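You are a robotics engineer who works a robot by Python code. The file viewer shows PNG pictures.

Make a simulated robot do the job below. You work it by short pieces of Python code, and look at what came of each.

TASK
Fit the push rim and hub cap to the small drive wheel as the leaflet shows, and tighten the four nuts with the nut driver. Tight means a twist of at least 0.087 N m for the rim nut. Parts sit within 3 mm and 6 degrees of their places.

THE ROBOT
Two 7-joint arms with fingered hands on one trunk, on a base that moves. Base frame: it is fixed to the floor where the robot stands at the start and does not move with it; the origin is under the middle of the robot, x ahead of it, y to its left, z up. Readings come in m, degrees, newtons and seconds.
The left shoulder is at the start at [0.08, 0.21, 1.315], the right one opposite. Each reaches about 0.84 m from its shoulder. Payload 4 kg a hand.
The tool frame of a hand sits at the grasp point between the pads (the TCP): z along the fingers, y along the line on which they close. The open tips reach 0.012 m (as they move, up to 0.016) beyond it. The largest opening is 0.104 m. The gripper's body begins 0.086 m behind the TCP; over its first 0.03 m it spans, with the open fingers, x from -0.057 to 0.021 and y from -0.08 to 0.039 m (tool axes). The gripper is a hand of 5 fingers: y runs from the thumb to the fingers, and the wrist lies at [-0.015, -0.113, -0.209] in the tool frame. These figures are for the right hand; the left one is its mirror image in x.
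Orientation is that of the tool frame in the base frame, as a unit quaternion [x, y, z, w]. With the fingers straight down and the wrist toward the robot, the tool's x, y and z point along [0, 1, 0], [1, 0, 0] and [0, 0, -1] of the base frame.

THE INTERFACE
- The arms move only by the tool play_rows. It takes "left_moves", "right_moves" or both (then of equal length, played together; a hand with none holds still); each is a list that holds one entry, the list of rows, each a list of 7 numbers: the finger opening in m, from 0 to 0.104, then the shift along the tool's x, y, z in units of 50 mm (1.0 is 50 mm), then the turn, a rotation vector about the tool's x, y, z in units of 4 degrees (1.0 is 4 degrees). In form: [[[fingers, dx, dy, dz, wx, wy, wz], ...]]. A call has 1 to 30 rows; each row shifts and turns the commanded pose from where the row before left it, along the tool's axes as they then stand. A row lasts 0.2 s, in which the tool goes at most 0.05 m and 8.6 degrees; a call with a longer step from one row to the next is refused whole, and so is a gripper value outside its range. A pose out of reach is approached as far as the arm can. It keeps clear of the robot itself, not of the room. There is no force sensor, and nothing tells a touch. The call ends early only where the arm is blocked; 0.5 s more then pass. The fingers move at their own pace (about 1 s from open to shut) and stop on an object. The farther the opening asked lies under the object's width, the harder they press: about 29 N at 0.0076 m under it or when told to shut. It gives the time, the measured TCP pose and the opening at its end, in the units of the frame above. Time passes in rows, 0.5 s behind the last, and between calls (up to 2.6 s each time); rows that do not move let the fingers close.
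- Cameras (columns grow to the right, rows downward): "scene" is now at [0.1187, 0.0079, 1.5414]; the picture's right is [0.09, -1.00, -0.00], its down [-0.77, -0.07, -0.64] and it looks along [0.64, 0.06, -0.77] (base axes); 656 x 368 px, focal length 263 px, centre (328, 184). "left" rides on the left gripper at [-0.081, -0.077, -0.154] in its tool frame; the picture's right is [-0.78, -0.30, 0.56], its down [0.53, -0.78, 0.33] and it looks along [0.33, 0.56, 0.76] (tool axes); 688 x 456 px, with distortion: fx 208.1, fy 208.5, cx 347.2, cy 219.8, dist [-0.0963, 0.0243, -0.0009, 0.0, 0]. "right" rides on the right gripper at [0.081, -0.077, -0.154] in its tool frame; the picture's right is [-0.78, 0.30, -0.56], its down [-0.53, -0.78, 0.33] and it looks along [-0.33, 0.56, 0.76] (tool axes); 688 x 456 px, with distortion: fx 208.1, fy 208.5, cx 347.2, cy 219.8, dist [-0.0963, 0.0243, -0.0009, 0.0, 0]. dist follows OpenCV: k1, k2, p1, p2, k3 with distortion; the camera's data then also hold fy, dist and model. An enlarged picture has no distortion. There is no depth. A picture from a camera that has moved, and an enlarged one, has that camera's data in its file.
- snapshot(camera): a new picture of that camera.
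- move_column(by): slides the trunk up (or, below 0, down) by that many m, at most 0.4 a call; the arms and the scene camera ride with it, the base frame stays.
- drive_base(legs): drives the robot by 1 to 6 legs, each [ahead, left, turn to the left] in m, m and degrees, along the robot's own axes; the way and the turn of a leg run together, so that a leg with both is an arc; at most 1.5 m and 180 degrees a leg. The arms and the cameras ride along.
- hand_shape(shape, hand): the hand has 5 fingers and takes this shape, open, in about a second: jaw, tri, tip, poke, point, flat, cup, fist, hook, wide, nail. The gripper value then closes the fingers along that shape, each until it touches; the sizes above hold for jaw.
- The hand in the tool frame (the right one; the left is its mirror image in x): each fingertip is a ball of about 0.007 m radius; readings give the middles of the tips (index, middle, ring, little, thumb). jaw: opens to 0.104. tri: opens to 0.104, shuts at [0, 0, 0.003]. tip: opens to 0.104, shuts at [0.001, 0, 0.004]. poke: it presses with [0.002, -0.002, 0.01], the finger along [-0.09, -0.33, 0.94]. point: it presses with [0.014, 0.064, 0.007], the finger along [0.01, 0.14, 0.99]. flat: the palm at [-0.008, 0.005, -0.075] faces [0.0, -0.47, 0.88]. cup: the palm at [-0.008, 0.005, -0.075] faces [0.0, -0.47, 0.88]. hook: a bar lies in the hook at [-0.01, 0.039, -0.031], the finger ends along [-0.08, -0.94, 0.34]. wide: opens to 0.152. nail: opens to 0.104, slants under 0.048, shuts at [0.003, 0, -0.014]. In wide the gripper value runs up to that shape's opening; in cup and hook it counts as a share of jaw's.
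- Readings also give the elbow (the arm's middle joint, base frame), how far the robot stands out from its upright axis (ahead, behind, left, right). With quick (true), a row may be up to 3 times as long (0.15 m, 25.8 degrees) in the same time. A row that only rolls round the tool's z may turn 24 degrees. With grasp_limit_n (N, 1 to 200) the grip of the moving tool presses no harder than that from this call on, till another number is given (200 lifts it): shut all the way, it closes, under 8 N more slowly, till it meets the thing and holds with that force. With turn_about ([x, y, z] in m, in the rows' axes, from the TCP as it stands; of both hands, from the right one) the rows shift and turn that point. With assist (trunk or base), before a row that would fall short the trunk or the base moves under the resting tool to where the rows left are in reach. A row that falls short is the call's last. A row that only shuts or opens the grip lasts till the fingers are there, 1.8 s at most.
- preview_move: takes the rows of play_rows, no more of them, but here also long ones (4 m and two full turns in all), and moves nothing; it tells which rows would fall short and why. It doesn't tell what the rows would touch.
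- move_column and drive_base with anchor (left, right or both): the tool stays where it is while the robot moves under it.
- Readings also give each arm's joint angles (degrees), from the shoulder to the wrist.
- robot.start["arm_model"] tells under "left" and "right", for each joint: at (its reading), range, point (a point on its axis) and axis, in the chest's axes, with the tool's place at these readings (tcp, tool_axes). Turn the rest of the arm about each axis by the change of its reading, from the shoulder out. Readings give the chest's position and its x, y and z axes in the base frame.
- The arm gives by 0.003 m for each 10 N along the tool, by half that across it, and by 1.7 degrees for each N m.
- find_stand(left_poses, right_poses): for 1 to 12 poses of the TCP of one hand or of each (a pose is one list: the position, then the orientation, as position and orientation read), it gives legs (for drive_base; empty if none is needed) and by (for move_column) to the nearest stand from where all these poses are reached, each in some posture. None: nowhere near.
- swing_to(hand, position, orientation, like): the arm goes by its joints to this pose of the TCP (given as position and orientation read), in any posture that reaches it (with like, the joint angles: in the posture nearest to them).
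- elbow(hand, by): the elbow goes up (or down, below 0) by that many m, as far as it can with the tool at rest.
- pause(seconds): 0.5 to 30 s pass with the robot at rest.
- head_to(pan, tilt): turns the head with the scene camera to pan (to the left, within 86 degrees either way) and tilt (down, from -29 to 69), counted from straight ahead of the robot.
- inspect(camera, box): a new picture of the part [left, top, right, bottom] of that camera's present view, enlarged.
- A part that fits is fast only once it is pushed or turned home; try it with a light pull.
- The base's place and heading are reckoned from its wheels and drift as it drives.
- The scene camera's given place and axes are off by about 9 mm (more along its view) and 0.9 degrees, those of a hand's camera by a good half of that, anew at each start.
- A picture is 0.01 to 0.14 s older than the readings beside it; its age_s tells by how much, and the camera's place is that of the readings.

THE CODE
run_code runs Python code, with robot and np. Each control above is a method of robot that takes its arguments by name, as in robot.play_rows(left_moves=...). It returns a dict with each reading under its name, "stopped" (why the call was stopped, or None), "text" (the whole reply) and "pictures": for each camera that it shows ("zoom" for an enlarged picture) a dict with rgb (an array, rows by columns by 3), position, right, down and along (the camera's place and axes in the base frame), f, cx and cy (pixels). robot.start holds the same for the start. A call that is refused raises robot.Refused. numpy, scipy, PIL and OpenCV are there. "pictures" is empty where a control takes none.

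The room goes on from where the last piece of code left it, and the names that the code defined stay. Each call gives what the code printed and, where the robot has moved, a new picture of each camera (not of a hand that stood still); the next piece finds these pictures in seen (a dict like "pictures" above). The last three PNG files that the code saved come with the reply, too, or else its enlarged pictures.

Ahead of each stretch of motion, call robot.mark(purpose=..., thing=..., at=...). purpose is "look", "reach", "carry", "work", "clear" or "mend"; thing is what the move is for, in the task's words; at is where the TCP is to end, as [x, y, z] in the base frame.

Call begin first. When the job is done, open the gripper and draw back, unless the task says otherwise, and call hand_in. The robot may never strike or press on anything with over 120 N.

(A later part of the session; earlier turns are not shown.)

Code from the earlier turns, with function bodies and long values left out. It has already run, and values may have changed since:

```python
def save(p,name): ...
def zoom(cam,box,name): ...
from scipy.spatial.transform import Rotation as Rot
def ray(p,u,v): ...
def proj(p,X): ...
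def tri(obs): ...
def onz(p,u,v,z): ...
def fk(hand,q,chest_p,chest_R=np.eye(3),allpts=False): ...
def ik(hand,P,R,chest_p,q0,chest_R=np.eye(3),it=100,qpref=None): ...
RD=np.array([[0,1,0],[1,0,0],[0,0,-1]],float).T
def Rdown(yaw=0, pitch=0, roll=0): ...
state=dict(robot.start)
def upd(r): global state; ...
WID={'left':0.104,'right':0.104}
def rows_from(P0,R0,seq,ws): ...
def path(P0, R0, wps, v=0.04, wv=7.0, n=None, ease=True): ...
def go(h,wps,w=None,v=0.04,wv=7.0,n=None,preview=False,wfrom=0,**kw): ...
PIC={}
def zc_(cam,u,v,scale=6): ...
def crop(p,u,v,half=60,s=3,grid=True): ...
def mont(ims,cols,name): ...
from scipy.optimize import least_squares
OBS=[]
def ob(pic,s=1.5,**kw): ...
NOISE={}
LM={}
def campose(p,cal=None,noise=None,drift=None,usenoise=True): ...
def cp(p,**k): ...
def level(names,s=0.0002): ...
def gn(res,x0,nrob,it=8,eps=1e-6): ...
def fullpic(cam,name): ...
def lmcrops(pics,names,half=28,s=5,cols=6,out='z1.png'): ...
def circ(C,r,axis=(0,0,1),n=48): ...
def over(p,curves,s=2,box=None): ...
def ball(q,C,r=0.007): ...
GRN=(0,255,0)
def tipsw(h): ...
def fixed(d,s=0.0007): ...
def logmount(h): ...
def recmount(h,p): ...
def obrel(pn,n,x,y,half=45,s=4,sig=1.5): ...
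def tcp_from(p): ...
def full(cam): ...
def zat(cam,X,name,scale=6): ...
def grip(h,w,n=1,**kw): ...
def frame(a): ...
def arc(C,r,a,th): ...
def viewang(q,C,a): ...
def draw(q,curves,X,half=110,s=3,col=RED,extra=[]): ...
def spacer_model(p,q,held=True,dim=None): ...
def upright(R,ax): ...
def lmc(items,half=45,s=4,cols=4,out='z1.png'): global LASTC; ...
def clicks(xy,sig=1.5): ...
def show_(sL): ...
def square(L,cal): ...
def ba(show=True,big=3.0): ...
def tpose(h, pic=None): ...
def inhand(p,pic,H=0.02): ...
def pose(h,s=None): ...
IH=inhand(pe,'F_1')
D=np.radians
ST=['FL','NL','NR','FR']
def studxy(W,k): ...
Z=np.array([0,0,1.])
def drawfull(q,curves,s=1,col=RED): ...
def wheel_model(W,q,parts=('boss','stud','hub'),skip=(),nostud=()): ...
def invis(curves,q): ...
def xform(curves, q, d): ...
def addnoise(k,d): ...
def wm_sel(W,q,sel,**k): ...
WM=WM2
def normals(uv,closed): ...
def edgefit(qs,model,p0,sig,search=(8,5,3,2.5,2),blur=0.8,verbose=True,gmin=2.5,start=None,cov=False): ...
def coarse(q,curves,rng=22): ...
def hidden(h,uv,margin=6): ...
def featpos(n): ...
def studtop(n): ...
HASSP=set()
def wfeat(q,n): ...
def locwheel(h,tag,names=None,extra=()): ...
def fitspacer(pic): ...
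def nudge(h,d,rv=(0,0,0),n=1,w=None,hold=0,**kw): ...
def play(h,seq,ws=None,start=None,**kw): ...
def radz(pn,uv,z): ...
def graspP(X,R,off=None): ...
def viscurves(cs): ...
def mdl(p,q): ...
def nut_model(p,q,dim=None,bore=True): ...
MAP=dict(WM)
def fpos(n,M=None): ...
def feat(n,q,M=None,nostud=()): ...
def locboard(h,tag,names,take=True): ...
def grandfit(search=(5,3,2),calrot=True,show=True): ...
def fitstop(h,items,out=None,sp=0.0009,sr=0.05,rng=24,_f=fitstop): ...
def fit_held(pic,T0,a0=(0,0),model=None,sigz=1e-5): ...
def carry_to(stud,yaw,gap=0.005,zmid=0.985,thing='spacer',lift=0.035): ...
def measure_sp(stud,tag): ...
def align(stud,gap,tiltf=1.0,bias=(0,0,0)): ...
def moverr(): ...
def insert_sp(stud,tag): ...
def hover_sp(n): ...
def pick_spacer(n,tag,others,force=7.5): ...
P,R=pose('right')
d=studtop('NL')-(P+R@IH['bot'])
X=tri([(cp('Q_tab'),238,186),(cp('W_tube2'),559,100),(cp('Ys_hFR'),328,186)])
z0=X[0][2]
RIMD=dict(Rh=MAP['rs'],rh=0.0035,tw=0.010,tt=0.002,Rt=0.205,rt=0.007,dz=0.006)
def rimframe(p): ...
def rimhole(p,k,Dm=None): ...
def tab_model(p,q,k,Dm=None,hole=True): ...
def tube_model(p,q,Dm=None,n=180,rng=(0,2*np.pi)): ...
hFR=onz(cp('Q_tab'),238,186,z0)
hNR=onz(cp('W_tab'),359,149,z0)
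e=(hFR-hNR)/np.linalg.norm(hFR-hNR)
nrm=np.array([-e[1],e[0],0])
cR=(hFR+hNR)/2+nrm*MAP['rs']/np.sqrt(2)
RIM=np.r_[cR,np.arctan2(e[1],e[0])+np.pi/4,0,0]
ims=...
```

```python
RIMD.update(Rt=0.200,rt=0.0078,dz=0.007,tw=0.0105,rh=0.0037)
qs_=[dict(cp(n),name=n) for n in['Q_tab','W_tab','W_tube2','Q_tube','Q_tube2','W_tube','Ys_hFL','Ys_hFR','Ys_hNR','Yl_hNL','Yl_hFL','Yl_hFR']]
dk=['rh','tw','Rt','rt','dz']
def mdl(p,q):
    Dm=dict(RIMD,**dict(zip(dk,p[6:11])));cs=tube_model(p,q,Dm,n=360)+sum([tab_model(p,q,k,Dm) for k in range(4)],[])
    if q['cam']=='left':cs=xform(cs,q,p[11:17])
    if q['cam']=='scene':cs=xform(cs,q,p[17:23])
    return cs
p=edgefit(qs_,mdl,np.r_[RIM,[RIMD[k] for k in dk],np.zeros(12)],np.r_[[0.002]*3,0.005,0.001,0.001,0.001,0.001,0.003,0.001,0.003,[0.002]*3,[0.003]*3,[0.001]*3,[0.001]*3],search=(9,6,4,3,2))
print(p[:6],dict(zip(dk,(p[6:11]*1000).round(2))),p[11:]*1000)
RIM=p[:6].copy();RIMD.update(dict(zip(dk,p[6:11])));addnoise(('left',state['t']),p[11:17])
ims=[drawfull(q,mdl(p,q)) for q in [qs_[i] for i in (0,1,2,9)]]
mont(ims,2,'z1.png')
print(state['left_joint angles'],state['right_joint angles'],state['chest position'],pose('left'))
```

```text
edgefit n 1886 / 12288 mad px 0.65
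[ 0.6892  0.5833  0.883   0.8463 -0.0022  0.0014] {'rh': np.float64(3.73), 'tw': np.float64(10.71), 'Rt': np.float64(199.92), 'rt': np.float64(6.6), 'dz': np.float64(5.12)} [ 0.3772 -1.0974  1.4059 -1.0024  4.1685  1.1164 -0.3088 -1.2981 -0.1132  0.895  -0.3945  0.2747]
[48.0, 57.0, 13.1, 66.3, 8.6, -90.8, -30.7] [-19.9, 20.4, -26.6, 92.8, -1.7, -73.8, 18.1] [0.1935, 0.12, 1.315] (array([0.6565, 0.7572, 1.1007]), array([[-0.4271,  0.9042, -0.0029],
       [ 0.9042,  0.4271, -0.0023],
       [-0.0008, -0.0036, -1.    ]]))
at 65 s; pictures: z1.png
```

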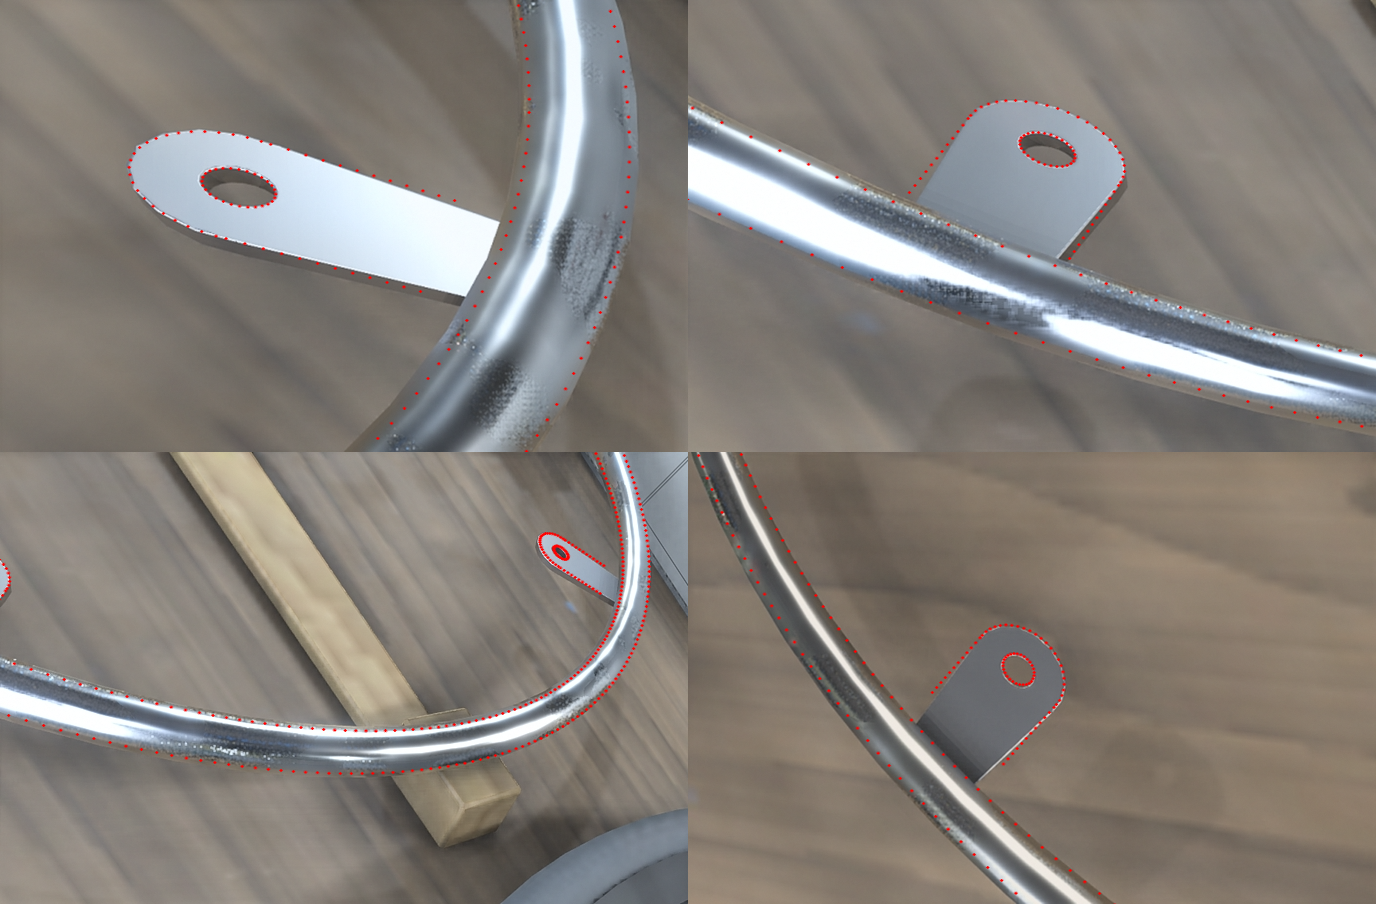

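```python
RIMD.update(Rt=0.200,rt=0.008,dz=0.0055,tw=0.0107,rh=0.0037,tp=0.045)
def tab_model(p,q,k,Dm=None,hole=True):
    Dm=Dm or RIMD;C,Rr=rimframe(p);a=k*np.pi/2;e=Rr@[np.cos(a),np.sin(a),0];t=Rr@[-np.sin(a),np.cos(a),0];H=C+e*Dm['Rh']
    out=[];th=np.linspace(0,2*np.pi,32,endpoint=False)
    out.append((H+Dm['rh']*(np.outer(np.cos(th),e)+np.outer(np.sin(th),t)),True,np.full(32,hole)))
    th=np.linspace(np.pi/2,1.5*np.pi,26);out.append((H+Dm['tw']*(np.outer(np.cos(th),e)+np.outer(np.sin(th),t)),False,np.ones(26,bool)))
    l=np.linspace(0.001,0.020,12)
    for s in(-1,1):out.append((H+s*np.outer(Dm['tw']-Dm['tp']*l,t)+np.outer(l,e),False,np.ones(12,bool)))
    return out
TK={'FL':0,'NL':1,'NR':2,'FR':3}
qs_=[dict(cp(n),name=n,k=TK[k]) for n,k in[('Q_tab','FR'),('W_tab','NR'),('W_tube2','FR'),('Ys_hFL','FL'),('Ys_hFR','FR'),('Ys_hNR','NR'),('Yl_hNL','NL'),('Yl_hFL','FL'),('Yl_hFR','FR')]]
dk=['rh','tw','tp']
def mdl(p,q):
    Dm=dict(RIMD,**dict(zip(dk,p[6:9])));cs=tab_model(p,q,q['k'],Dm)
    if q['cam']=='left':cs=xform(cs,q,p[9:15])
    if q['cam']=='scene':cs=xform(cs,q,p[15:21])
    return cs
p=edgefit(qs_,mdl,np.r_[0.6895,0.5845,0.8822,0.8456,0,0,[RIMD[k] for k in dk],np.zeros(12)],np.r_[[0.002]*3,0.005,0.0005,0.0005,0.001,0.001,0.05,[0.002]*3,[0.003]*3,[0.0005]*3,[0.0005]*3],search=(6,4,3,2))
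print(p[:6],dict(zip(dk,(p[6:9]*1000).round(2))),p[9:]*1000)
RIM=p[:6].copy();RIMD.update(dict(zip(dk,p[6:9])));addnoise(('left',state['t']),p[9:15]);print(NOISE[('left',state['t'])]*1000)
mont([draw(q,mdl(p,q),rimhole(p,q['k']),half=130,s=1) for q in qs_],5,'z1.png')
GA=71.0;eg=np.array([np.cos(D(GA)),np.sin(D(GA)),0])
zg_=RIM[2]+RIMD['dz']+0.0015
GR=np.r_[(RIM[:3]-0.2*eg)[:2],zg_];GL=np.r_[(RIM[:3]+0.2*eg)[:2],zg_];print(GR,GL)
def Rpitch(yaw,pitch):return Rot.from_euler('z',yaw,degrees=True).as_matrix()@Rot.from_euler('y',-pitch,degrees=True).as_matrix()@RD
shift=np.array([MAP['cx'],MAP['cy'],MAP['zb']+0.022])-RIM[:3];print(shift)
chest=np.array(state['chest position'])
for pit in(0,10):
  for h,G in(('right',GR),('left',GL)):
    q=state[h+'_joint angles']
    for nm,X in[('grasp',G),('up',G+[0,0,0.075]),('mid',G+shift*[.5,.5,0]+[0,0,0.08]),('over',G+shift+[0,0,0.025]),('set',G+shift)]:
        q,e,a=ik(h,X,Rpitch(GA,pit),chest,q,it=300);print(pit,h,nm,q.round(),round(e*1000,1),round(a,1))
```

```text
edgefit n 736 / 738 mad px 0.25
[ 0.6896  0.5847  0.8818  0.8453  0.0002 -0.    ] {'rh': np.float64(3.71), 'tw': np.float64(10.9), 'tp': np.float64(63.58)} [ 0.8175  1.457  -1.8157 -0.4325  0.0757 -1.0651 -0.1664 -0.2548 -0.044  -0.2141  0.0714  0.285 ]
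[ 1.1947  0.3595 -0.4098 -1.4327  4.2451  0.0504]
[0.6245 0.3956 0.8888] [0.7547 0.7738 0.8888]
[ 0.0633 -0.4773  0.0405]
0 right grasp [-36.  48. -32.  43.  34. -50. -18.] 0.1 0.0
0 right up [-34.  51. -32.  53.  32. -62. -13.] 0.0 0.0
0 right mid [ -0.  30. -29.  86.  38. -83. -37.] 0.0 0.0
0 right over [ 28.  31. -19.  80.  47. -99. -70.] 0.0 0.0
0 right set [ 28.  29. -19.  77.  46. -95. -73.] 0.0 0.0
0 left grasp [ 37.  63.   9.  11. -35. -45.  46.] 0.0 0.0
0 left up [ 35.  61.  12.  30. -31. -59.  36.] 0.0 0.0
0 left mid [  8.  43.   8.  61. -36. -82.  54.] 0.0 0.0
0 left over [-17.  51.   3.  46. -39. -92.  82.] 0.0 0.0
0 left set [-17.  50.   3.  43. -39. -89.  85.] 0.0 0.0
10 right grasp [-31.  41. -34.  50.  37. -41. -22.] 0.0 0.0
10 right up [-29.  43. -34.  61.  34. -53. -15.] 0.0 0.0
10 right mid [  6.  24. -29.  89.  45. -76. -44.] 0.0 0.0
10 right over [ 32.  29. -18.  77.  56. -96. -75.] 0.0 0.0
10 right set [ 32.  27. -18.  74.  55. -94. -79.] 0.0 0.0
10 left grasp [ 33.  52.  11.  26. -45. -42.  52.] 0.0 0.0
10 left up [ 31.  52.  14.  41. -39. -53.  40.] 0.0 0.0
10 left mid [  4.  39.   9.  64. -46. -77.  59.] 0.0 0.0
10 left over [-21.  49.   4.  43. -50. -91.  87.] 0.1 0.0
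10 left set [-21.  49.   4.  39. -50. -88.  91.] 0.0 0.0
at 65 s; pictures: z1.png
```

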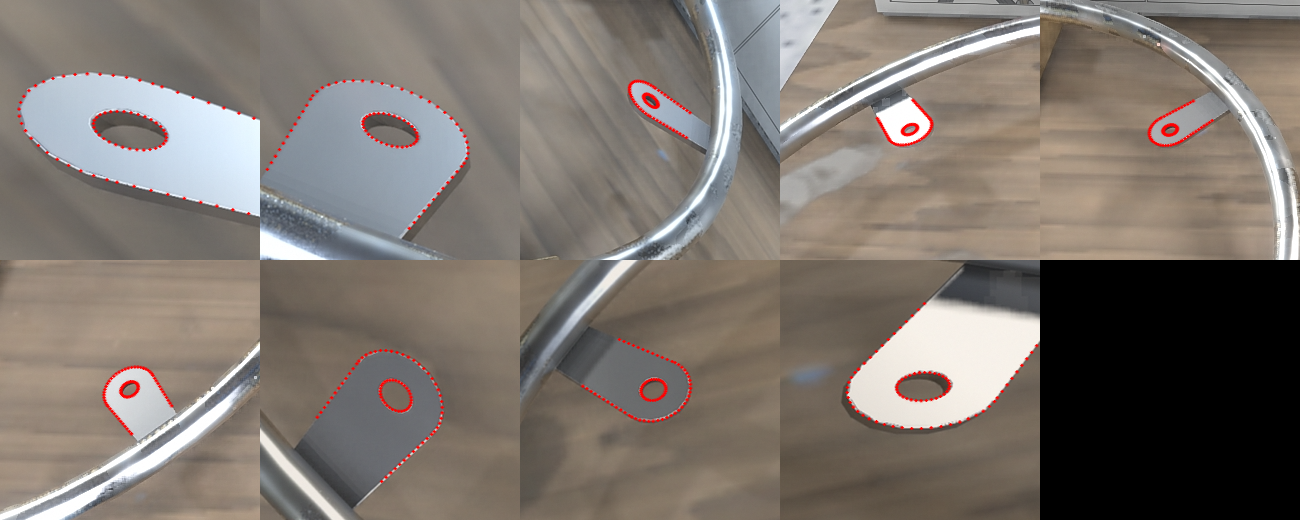

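```python
def go2(wl,wr,w=None,v=0.04,wv=7.0,preview=False,**kw):
    (PL,RL),(PR,RR)=pose('left'),pose('right')
    n=max(len(path(PL,RL,wl,v,wv)),len(path(PR,RR,wr,v,wv)))
    sl=path(PL,RL,wl,v,wv,n=n);sr=path(PR,RR,wr,v,wv,n=n)
    return play2(sl,sr,[w if w is not None else WID['left']]*n,[w if w is not None else WID['right']]*n,preview=preview,**kw)
def play2(sl,sr,wl=None,wr=None,preview=False,startl=None,startr=None,**kw):
    (PL,RL),(PR,RR)=startl or pose('left'),startr or pose('right')
    wl=wl or [WID['left']]*len(sl);wr=wr or [WID['right']]*len(sr)
    a=dict(left_moves=[rows_from(PL,RL,sl,wl)],right_moves=[rows_from(PR,RR,sr,wr)])
    if preview:
        r=robot.preview_move(**a);print(r['text']);return r
    r=upd(robot.play_rows(**a,**kw));WID['left']=wl[-1];WID['right']=wr[-1]
    for h,s in(('left',sl),('right',sr)):
        P,R=pose(h);print(h,P,'err',((P-s[-1][0])*1000).round(1),Rot.from_matrix(R@s[-1][1].T).as_rotvec(degrees=True).round(2),'w',state[h+'_width'])
    print('t',state['t'],'rows',len(sl));return r
RGL=Rpitch(GA,10);RGR=Rpitch(GA,0)
P,R=pose('right')
wl=[(GL+[0,0,0.07],RGL),(GL+[0,0,0.04],RGL)];wr=[(P+[0,0.03,0.022],Rdown(38)),(GR+[0,0,0.06],RGR),(GR+[0,0,0.04],RGR)]
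r=go2(wl,wr,w=0.042,preview=True)
if 'every row is in reach' in r['text']:
    robot.mark(purpose='reach',thing='push rim',at=GR.tolist())
    upd(robot.hand_shape(shape='tri',hand='left'))
    r=go2(wl,wr,w=0.042)
    print(state['left_joint angles'],state['right_joint angles'])
```

```text
every row is in reach
left fingertips at the last pose, as now bent (base frame): [[0.778, 0.826, 0.938], [0.762, 0.833, 0.937], [0.746, 0.839, 0.941], [0.73, 0.837, 0.959], [0.734, 0.719, 0.918]]
right fingertips at the last pose, as now bent (base frame): [[0.625, 0.418, 0.927], [0.641, 0.413, 0.927], [0.646, 0.38, 0.987], [0.657, 0.375, 0.993], [0.617, 0.373, 0.928]]
left [0.7546 0.7728 0.9308] err [-0.1 -1.   2. ] [-0.16 -0.05 -0.28] w 0.0422
right [0.6252 0.3964 0.9311] err [0.7 0.8 2.3] [ 0.19  0.23 -0.06] w 0.0408
t 69.1 rows 9
[33.8, 50.9, 7.5, 37.3, -36.3, -49.9, 44.2] [-36.0, 48.1, -28.7, 50.0, 30.5, -57.9, -15.5]
at 69 s; pictures: scene, right, left
```

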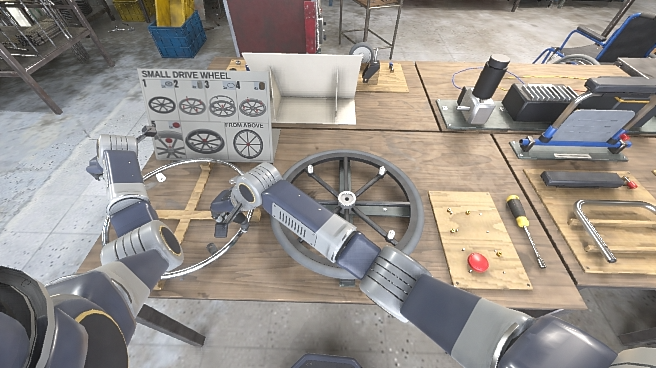

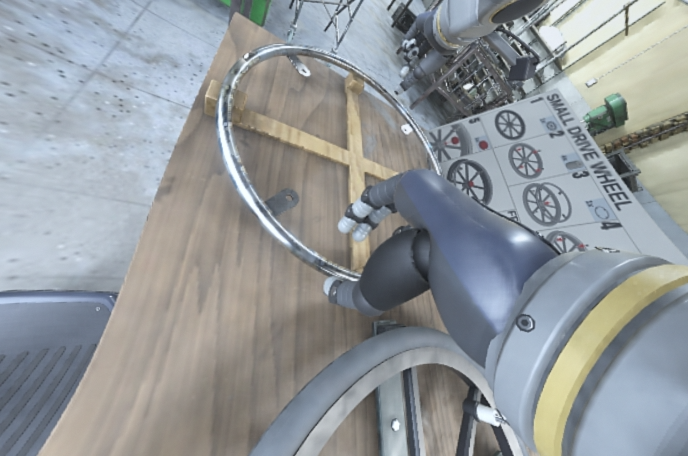

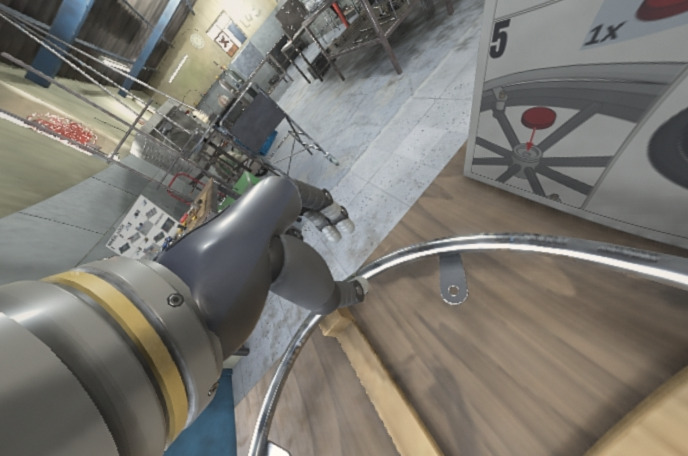

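```python
def vis_ok(h,X,mx=25,my=20):
    q=cp(full(h));uv=proj(q,X);H,W=q['rgb'].shape[:2]
    d=X-q['position']
    return d@q['along']>0.4*np.linalg.norm(d) and mx<uv[0]<W-mx and my<uv[1]<H-my and not hidden(h,uv)
def locrim(h,tag,extra=()):
    items=[]
    for n,k in TK.items():
        if vis_ok(h,rimhole(RIM,k)):
            zat(h,rimhole(RIM,k),tag+'_h'+n);items.append((tag+'_h'+n,(lambda k:lambda q:tab_model(RIM,q,k))(k)))
    return fitstop(h,items+list(extra),sp=0.0012,sr=0.15 if h=='left' else 0.06,rng=30)
zat('right',featpos('NL'),'Zr_NL')
i1=locrim('right','Zr',[('Zr_NL',lambda q:wfeat(q,'NL'))]);i2=locrim('left','Zl')
for h,G in(('left',GL),('right',GR)):print(h,(pose(h)[0]-G)*1000)
PIC['Zl_f']=zc_('left',345,255,4);q=cp('Zl_f')
P,R=pose('left');tp=np.array(state['left_fingertips'])@R.T+P
mont(i1+i2,5,'z1.png');mont([over(q,[(ball(q,t),GRN) for t in tp[[0,1,4]]],1)],1,'z2.png')
```

```text
edgefit n 244 / 314 mad px 0.25
stop ('right', 69.1) corr mm [ 2.08  1.26 -0.62] deg [ 0.015  0.009 -0.024] sd [0.14 0.12 0.33] [('Zr_hFL', [-3.0, -2.0], 14.0), ('Zr_hNL', [-6.0, -2.0], 13.7), ('Zr_hNR', [-10.0, 1.0], 8.9), ('Zr_NL', [29.0, -30.0], 1.3)]
edgefit n 82 / 82 mad px 0.51
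stop ('left', 69.1) corr mm [ 1.26  1.1  -1.03] deg [ 0.036 -0.068  0.022] sd [0.47 0.47 0.65] [('Zl_hFL', [-2.0, 12.0], 10.8)]
left [ 1.3083  0.1428 41.0247]
right [ 2.7846  2.0981 41.6372]
at 69 s; pictures: z1.png, z2.png
```

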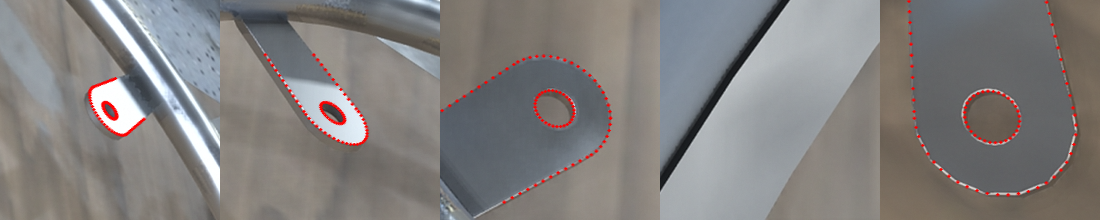

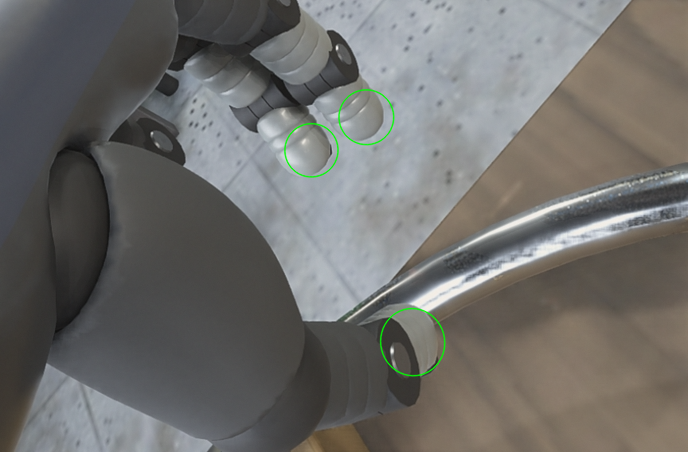

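```python
(PL,RL),(PR,RR)=pose('left'),pose('right')
sl=path(PL,RL,[(GL+[0,0,0.022],RGL),(GL,RGL)],n=4);sr=path(PR,RR,[(GR+[0,0,0.022],RGR),(GR,RGR)],n=4)
r=play2(sl+[sl[-1]]*2,sr+[sr[-1]]*2,[0.042]*5+[0.0],[0.042]*5+[0.0],grasp_limit_n=16)
print(state['left_fingertips'],state['right_fingertips'])
PIC['a_r']=zc_('right',335,250,4);PIC['a_l']=zc_('left',355,250,4)
mont([PIC['a_l']['rgb'],PIC['a_r']['rgb']],2,'z1.png')
```

```text
left [0.7525 0.7729 0.8888] err [-2.2 -0.9 -0. ] [0.03 0.15 0.22] w 0.0075
right [0.6231 0.3934 0.8903] err [-1.4 -2.2  1.5] [ 0.25 -0.39  0.01] w 0.0108
t 72.8 rows 6
[[-0.0076, 0.0076, 0.0044], [0.0097, 0.0069, 0.0046], [0.0239, -0.007, -0.0626], [0.0361, -0.0082, -0.0678], [-0.0008, -0.0173, 0.0039]] [[0.0089, 0.012, 0.0037], [-0.0087, 0.0119, 0.003], [-0.0248, -0.006, -0.0651], [-0.0373, -0.0061, -0.0702], [-0.001, -0.0147, 0.0028]]
at 73 s; pictures: scene, right, left, z1.png
```

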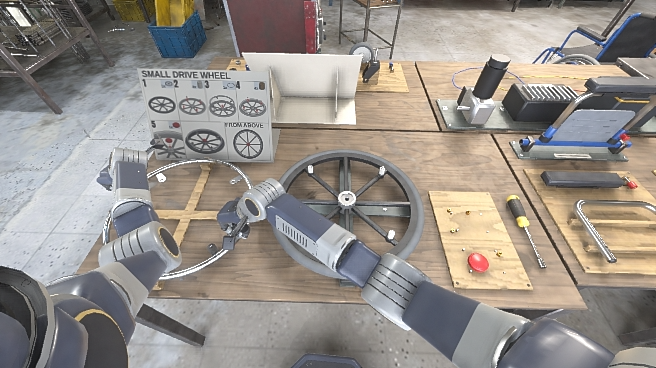

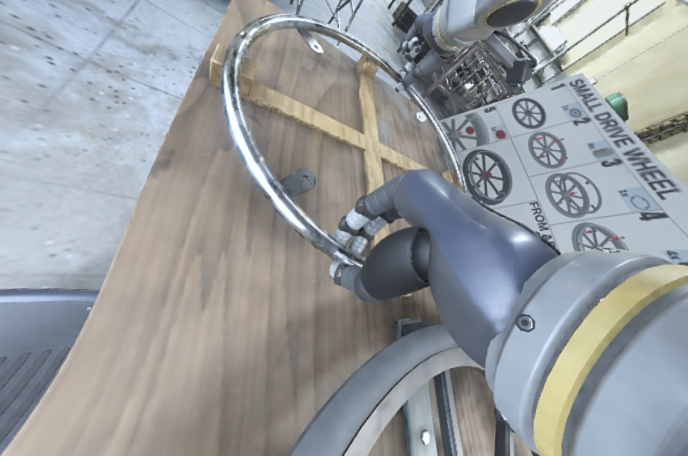

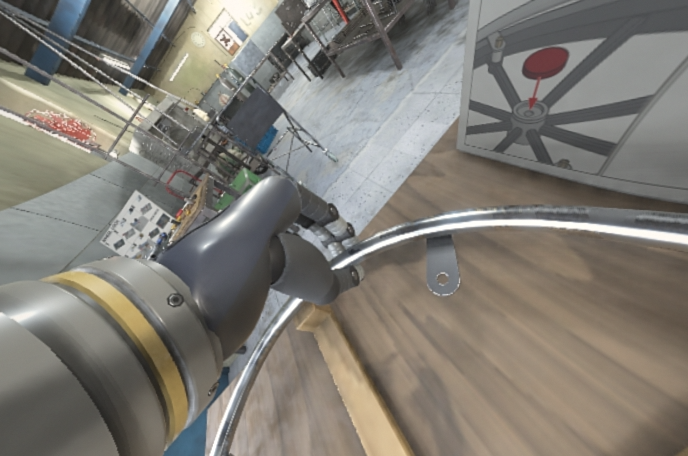

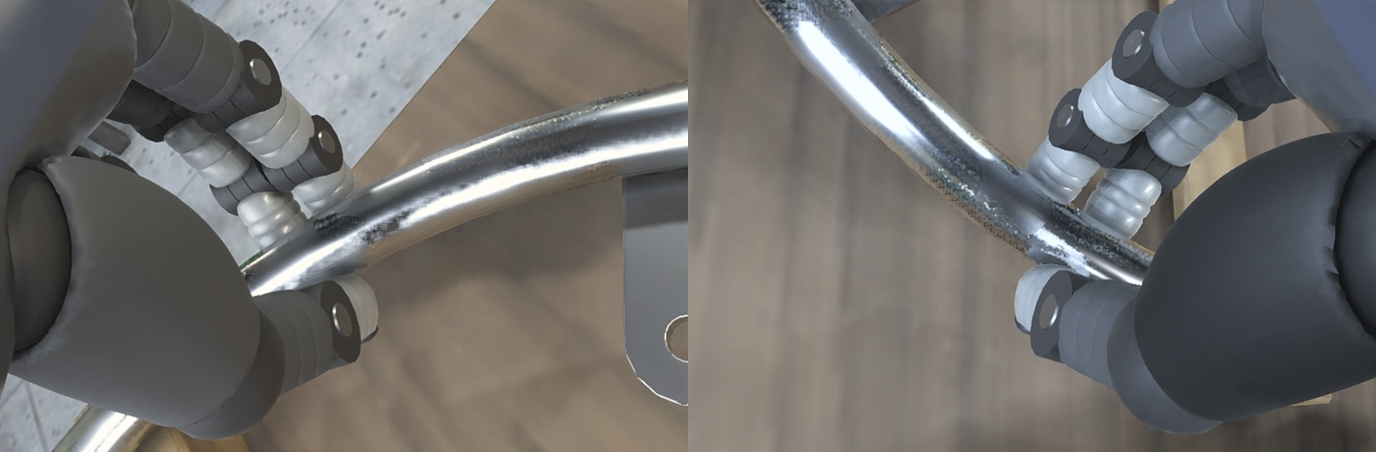

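```python
def fitrim(hs,tag,p0,sig=(0.003,0.003,0.003,0.015,0.02,0.02),rng=34,out='z1.png',hole=True,skip=()):
    qs=[]
    for h in hs:
        for n,k in TK.items():
            if (h,n) not in skip and vis_ok(h,rimhole(p0,k)):
                nm=f'{tag}{h[0]}_h{n}';zat(h,rimhole(p0,k),nm);qs.append(dict(cp(nm),k=k,name=nm))
    sh=[coarse(q,tab_model(p0,q,q['k']),rng) for q in qs];sig=np.array(sig)
    def r(x):
        o=np.concatenate([(proj(q,rimhole(p0+x*sig,q['k']))-proj(q,rimhole(p0,q['k']))-s[0])/2.5*min(1,(s[1]/8)**2) for q,s in zip(qs,sh)])
        return np.r_[np.sign(o)*np.sqrt(9*np.log1p(o**2/9)),x]
    x=least_squares(r,np.zeros(6)+1e-3).x
    p,sd=edgefit(qs,lambda p,q:tab_model(p,q,q['k'],hole=hole),p0,sig,search=(5,3,2),start=p0+x*sig,cov=True)
    print([(q['name'],s[0].tolist(),round(s[1],1)) for q,s in zip(qs,sh)])
    print('rim',p[:3],np.degrees(p[3:]).round(2),'sd',(sd[:3]*1000).round(2),np.degrees(sd[3:]).round(2))
    return p,[draw(q,tab_model(p,q,q['k']),rimhole(p,q['k']),half=110,s=1) for q in qs]
p1,ims=fitrim(['right','left'],'a',RIM)
(PL,RL),(PR,RR)=pose('left'),pose('right')
robot.mark(purpose='carry',thing='push rim',at=(GR+shift).tolist())
dz=np.array([0,0,0.03])
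sl=path(PL,RL,[(PL+dz,RL)],n=3);sr=path(PR,RR,[(PR+dz,RR)],n=3)
r=play2(sl,sr)
p2,ims2=fitrim(['right','left'],'b',p1+np.r_[dz,0,0,0])
print(state['left_fingertips'],state['right_fingertips'])
mont(ims+ims2,4,'z1.png')
```

```text
edgefit n 312 / 328 mad px 0.52
[('ar_hFL', [-3.0, -1.0], 14.0), ('ar_hNL', [-11.0, -3.0], 13.6), ('ar_hNR', [-16.0, 11.0], 6.7), ('al_hFL', [3.0, 31.0], 9.3)]
rim [0.687  0.5818 0.8822] [48.42  0.07 -0.18] sd [0.03 0.05 0.08] [0.01 0.03 0.03]
left [0.7518 0.7736 0.9178] err [-0.6  0.7 -1. ] [-0.04  0.09 -0.13] w 0.0068
right [0.6219 0.3943 0.9178] err [-1.2  0.9 -2.5] [-0.02  0.17 -0.1 ] w 0.0105
t 73.9 rows 3
edgefit n 320 / 328 mad px 0.34
[('br_hFL', [-7.0, 1.0], 14.0), ('br_hNL', [-6.0, -6.0], 13.8), ('br_hNR', [-11.0, -3.0], 9.8), ('bl_hFL', [-5.0, 9.0], 11.5)]
rim [0.6857 0.5823 0.9104] [48.36  0.31  0.35] sd [0.03 0.05 0.08] [0.01 0.03 0.03]
[[-0.0085, 0.0074, 0.004], [0.0097, 0.007, 0.0035], [0.0254, -0.0049, -0.0645], [0.037, -0.005, -0.0699], [-0.0008, -0.0173, 0.0039]] [[0.0089, 0.012, 0.0037], [-0.0087, 0.0119, 0.003], [-0.0249, -0.0052, -0.0649], [-0.0371, -0.0049, -0.0704], [-0.001, -0.0147, 0.0028]]
at 74 s; pictures: scene, right, left, z1.png
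```

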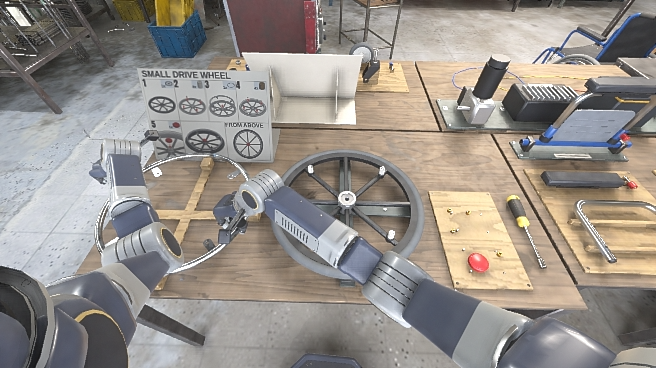

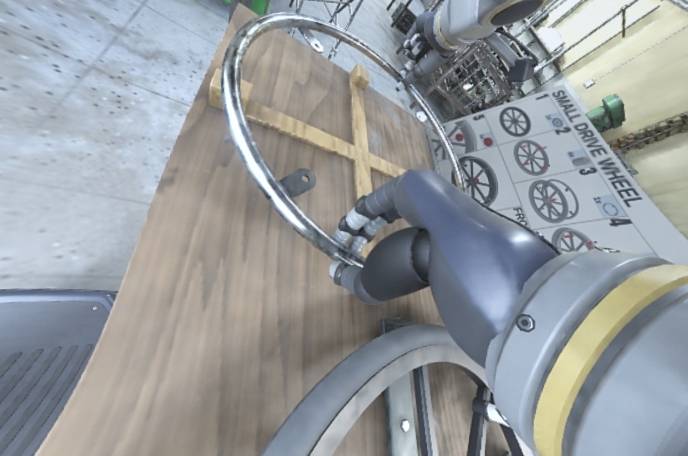

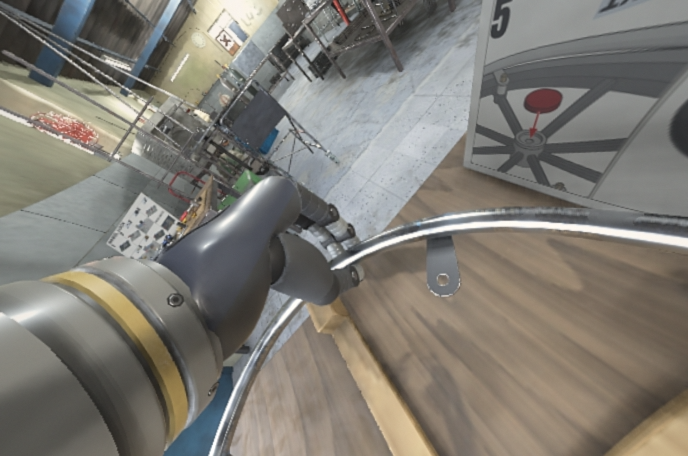

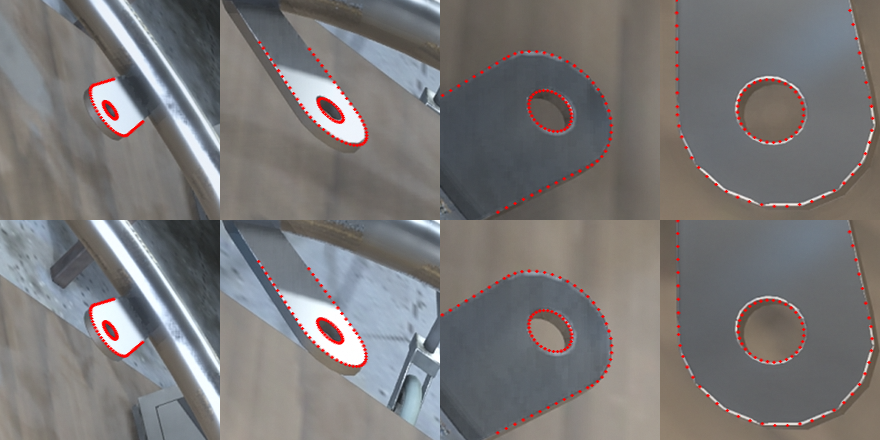

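```python
print('leaflet foot',onz(cp('Ys_hFR'),573,77,0.851),onz(cp('Ys_hFL'),296,68,0.851))
def rim_targets(pcur,ptgt):
    C0,R0=rimframe(pcur);C1,R1=rimframe(ptgt);dR=R1@R0.T
    return [(C1+dR@(P-C0),dR@R) for P,R in(pose('left'),pose('right'))]
def seat(gap):return np.array([MAP['cx'],MAP['cy'],MAP['zb']+0.030+0.0025+gap,MAP['phi'],0,0])
tg=seat(0.012)
w1=p2.copy();w1[:3]=[p2[0],0.545,0.952];w1[3:]=(p2[3:]+tg[3:])/2
w2=tg.copy();w2[:3]=[0.705,0.36,0.965]
w3=tg.copy();w3[:3]=[tg[0]-0.002,tg[1]+0.02,0.96]
W_=[rim_targets(p2,w) for w in(w1,w2,w3,tg)]
r=go2([w[0] for w in W_],[w[1] for w in W_],v=0.03,preview=True)
if 'every row is in reach' in r['text']:
    r=go2([w[0] for w in W_],[w[1] for w in W_],v=0.03)
    print(state['left_joint angles'],state['right_joint angles'],state['left_fingertips'],state['right_fingertips'])
```

```text
leaflet foot [0.9323 0.3747 0.851 ] [0.9095 0.7979 0.851 ]
every row is in reach
left fingertips at the last pose, as now bent (base frame): [[0.831, 0.303, 0.949], [0.813, 0.309, 0.949], [0.791, 0.291, 1.014], [0.779, 0.295, 1.019], [0.815, 0.283, 0.945]]
right fingertips at the last pose, as now bent (base frame): [[0.685, -0.068, 0.952], [0.702, -0.074, 0.952], [0.711, -0.095, 1.021], [0.722, -0.099, 1.026], [0.685, -0.096, 0.953]]
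left [0.8191 0.2969 0.9522] err [ 0.3 -1.8  0.6] [ 0.28 -0.11  0.2 ] w 0.0067
right [ 0.6888 -0.0822  0.9552] err [-0.4 -1.5  2.4] [-0.33  0.12 -0.03] w 0.0101
t 78.7 rows 18
[-18.2, 48.6, -2.2, 44.7, -45.5, -92.5, 88.4] [24.2, 29.8, -13.8, 81.3, 44.0, -100.0, -70.8] [[-0.0076, 0.0067, 0.0041], [0.0095, 0.0073, 0.0041], [0.0248, -0.0045, -0.065], [0.0364, -0.0051, -0.0709], [0.0018, -0.0162, 0.003]] [[0.0082, 0.0126, 0.0038], [-0.0076, 0.0127, 0.0043], [-0.0245, -0.0036, -0.0653], [-0.0371, -0.0049, -0.0704], [-0.001, -0.0147, 0.0028]]
at 79 s; pictures: scene, right, left
```

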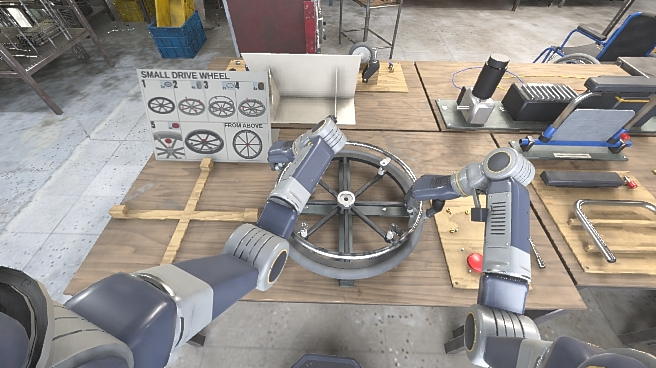

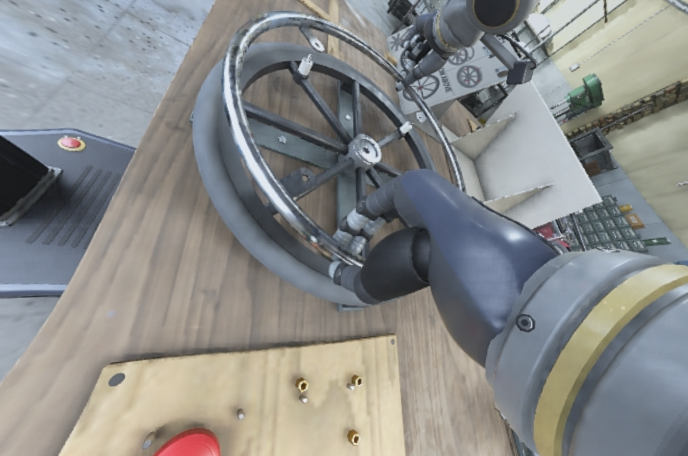

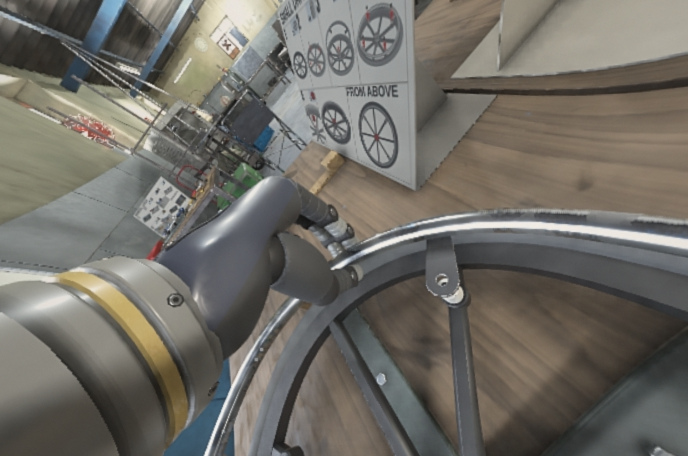

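```python
def stud_tip_model(q,n,W=None):
    W=W or MAP;xy=studxy(W,ST.index(n));Cb=np.r_[xy,W['zb']+0.021];Cs=np.r_[xy,W['zs']];f=viewang(q,Cb,Z);out=[]
    for s in(-1,1):
        e=arc(Cb,W['rstud'],Z,np.array([f+s*D(89)]))[0];out.append((e+np.outer(np.linspace(0.0,0.0075,8),Z),False,np.ones(8,bool)))
    out.append((arc(Cs-[0,0,0.0004],W['rtop'],Z,f+np.linspace(D(110),D(250),10)),False,np.ones(10,bool)))
    return out
def wfeat(q,n):
    cs=wm_sel(WM,q,[n],nostud=HASSP)
    return cs+(stud_tip_model(q,n) if n in HASSP else [])
def locw(h,tag,names,board=(),**k):
    items=[]
    for n in names:
        X=featpos(n)+([0,0,0.012] if n!='hub' else [0,0,0])
        zat(h,X,f'{tag}{h[0]}_{n}');items.append((f'{tag}{h[0]}_{n}',(lambda n:lambda q:wfeat(q,n))(n)))
    for n in board:
        zat(h,fpos(n),f'{tag}{h[0]}_{n}');items.append((f'{tag}{h[0]}_{n}',(lambda n:lambda q:feat(n,q))(n)))
    return fitstop(h,items,rng=30,**k)
i1=locw('right','c',['hub','NL','FL','NR'],['bFL','bNL','n1'])
i2=locw('left','c',['FL'],sp=0.0012,sr=0.1)
i3=locw('scene','c',['hub','NL','FR','NR'],['bFL','bNL'])
mont(i1+i2+i3,7,'z1.png')
mont([PIC[n]['rgb'] for n in['cl_FL','cr_NR','cr_NL','cr_FL']],2,'z2.png')
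mont([PIC[n]['rgb'] for n in['cs_FR','cs_NR','cs_NL']],2,'z3.png')
```

```text
edgefit n 384 / 556 mad px 0.29
stop ('right', 78.7) corr mm [1.95 0.68 0.77] deg [0.033 0.004 0.025] sd [0.11 0.1  0.08] [('cr_hub', [-7.0, 1.0], 11.3), ('cr_NL', [-7.0, 1.0], 10.3), ('cr_FL', [-6.0, 0.0], 11.1), ('cr_NR', [19.0, 28.0], 5.0), ('cr_bFL', [-7.0, 4.0], 14.0), ('cr_bNL', [-23.0, 8.0], 14.0), ('cr_n1', [-9.0, 5.0], 12.3)]
edgefit n 62 / 94 mad px 0.42
stop ('left', 78.7) corr mm [ 1.44 -0.01  0.14] deg [-0.017 -0.037 -0.01 ] sd [0.32 0.39 0.67] [('cl_FL', [-8.0, 7.0], 5.3)]
edgefit n 325 / 416 mad px 0.2
stop ('scene', 78.7) corr mm [-0.57  0.04  0.37] deg [ 0.     0.003 -0.01 ] sd [0.4  0.49 0.39] [('cs_hub', [-1.0, 0.0], 13.4), ('cs_NL', [-1.0, -1.0], 8.7), ('cs_FR', [-1.0, -1.0], 10.9), ('cs_NR', [-1.0, -1.0], 10.4), ('cs_bFL', [30.0, -26.0], 6.7), ('cs_bNL', [0.0, -2.0], 14.0)]
at 79 s; pictures: z1.png, z2.png, z3.png
```

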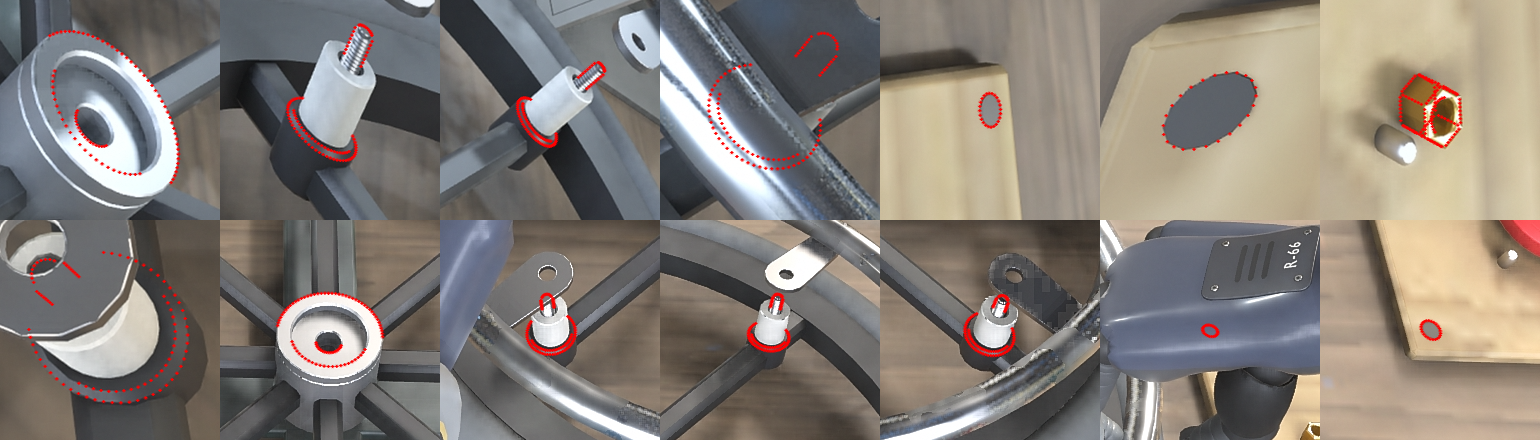

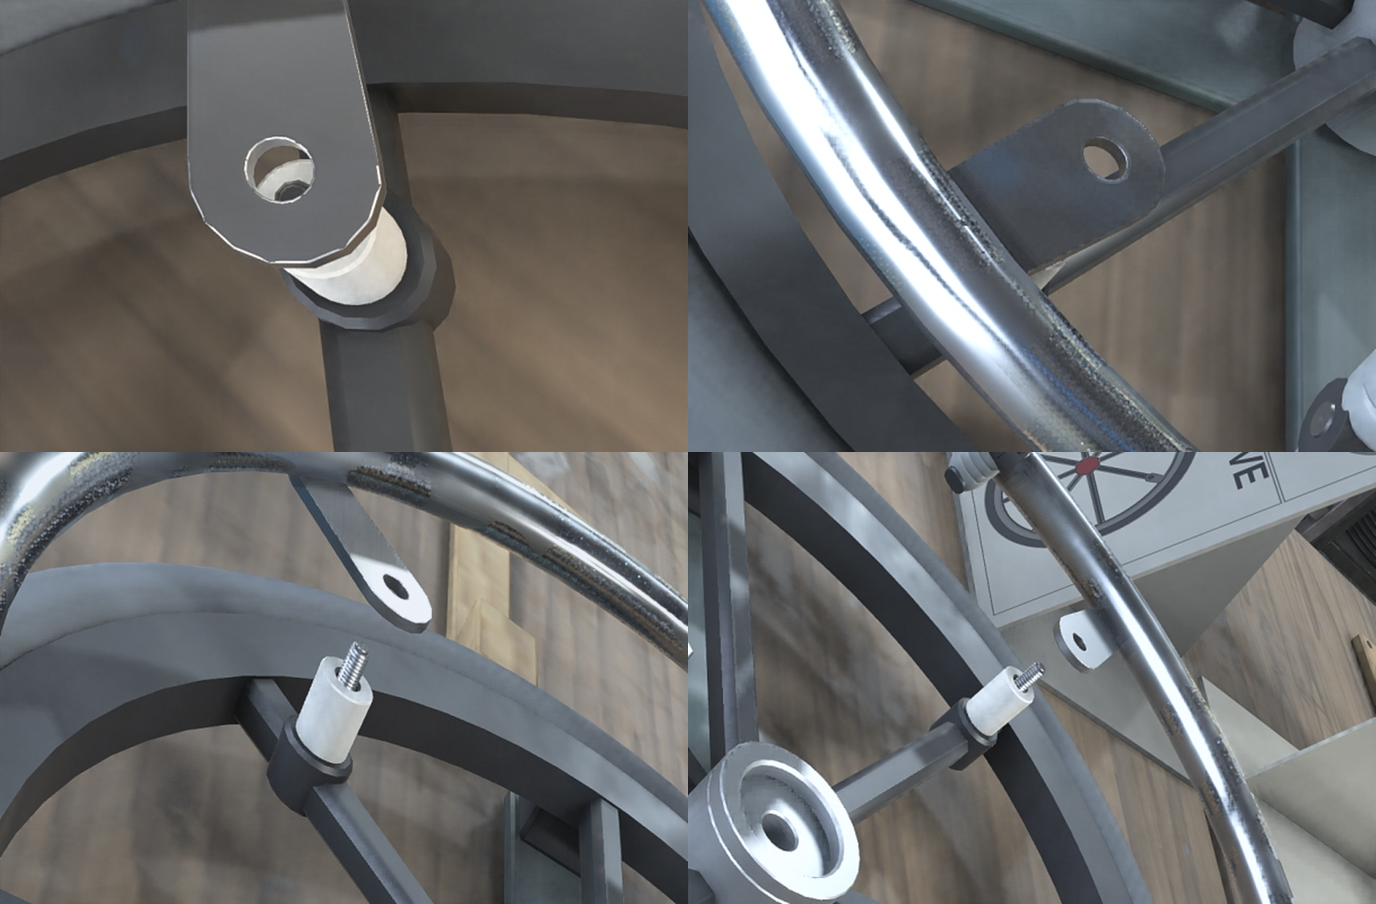

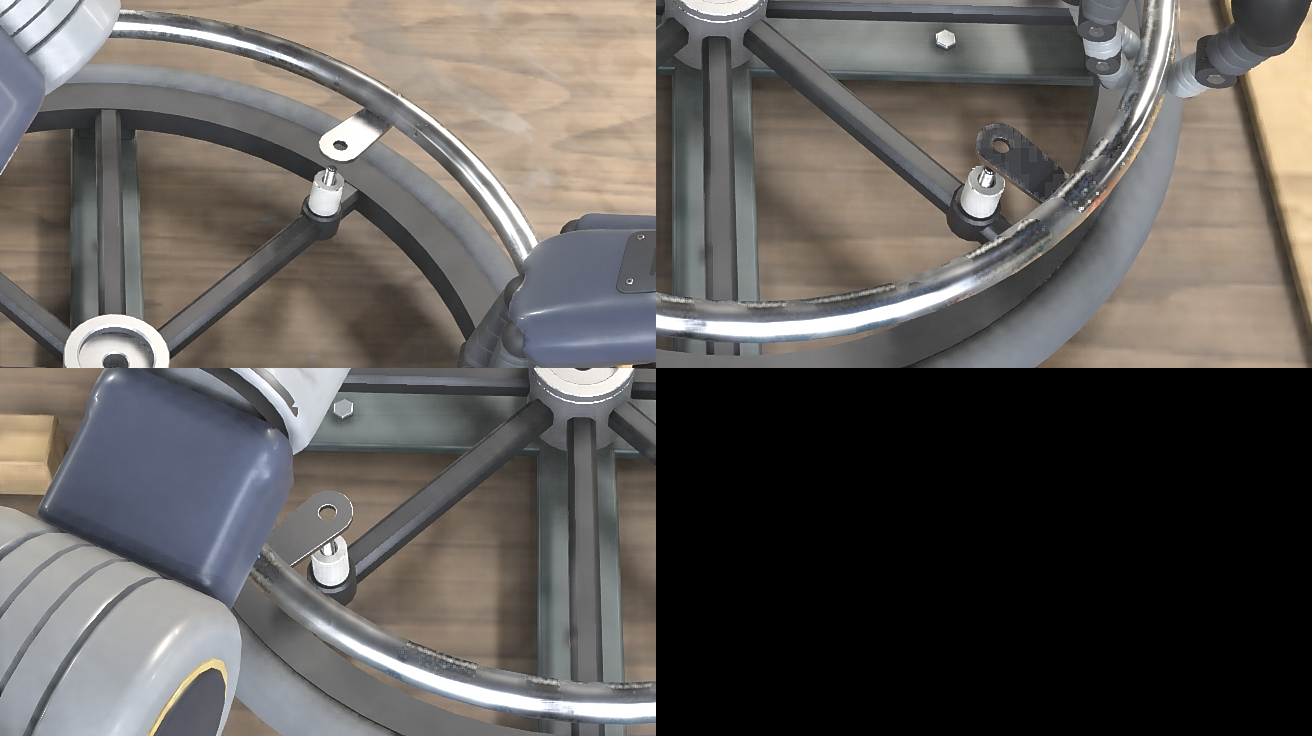

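```python
def rimreport(p):
    for n,k in TK.items():print('  ',n,'hole - stud tip mm',((rimhole(p,k)-studtop(n))*1000).round(2))
p3,ims=fitrim(['right','scene'],'c',seat(0.014),skip=[('scene','FL')],rng=20)
rimreport(p3)
q=cp('cl_FL');ims.append(draw(q,tab_model(p3,q,0),rimhole(p3,0),half=110,s=1))
mont(ims,7,'z1.png')
```

```text
edgefit n 472 / 492 mad px 0.26
[('cr_hFL', [-1.0, 8.0], 14.0), ('cr_hNL', [8.0, 1.0], 13.4), ('cr_hNR', [11.0, 4.0], 7.8), ('cs_hNL', [4.0, -5.0], 11.2), ('cs_hNR', [4.0, -5.0], 9.8), ('cs_hFR', [3.0, -1.0], 14.0)]
rim [0.7542 0.1059 0.947 ] [48.36 -0.14  0.77] sd [0.05 0.07 0.07] [0.01 0.02 0.02]
   FL hole - stud tip mm [ 1.38 -1.57 14.94]
   NL hole - stud tip mm [ 1.39 -1.39 18.06]
   NR hole - stud tip mm [ 1.21 -1.4  18.45]
   FR hole - stud tip mm [ 1.2  -1.58 15.33]
at 79 s; pictures: z1.png
```

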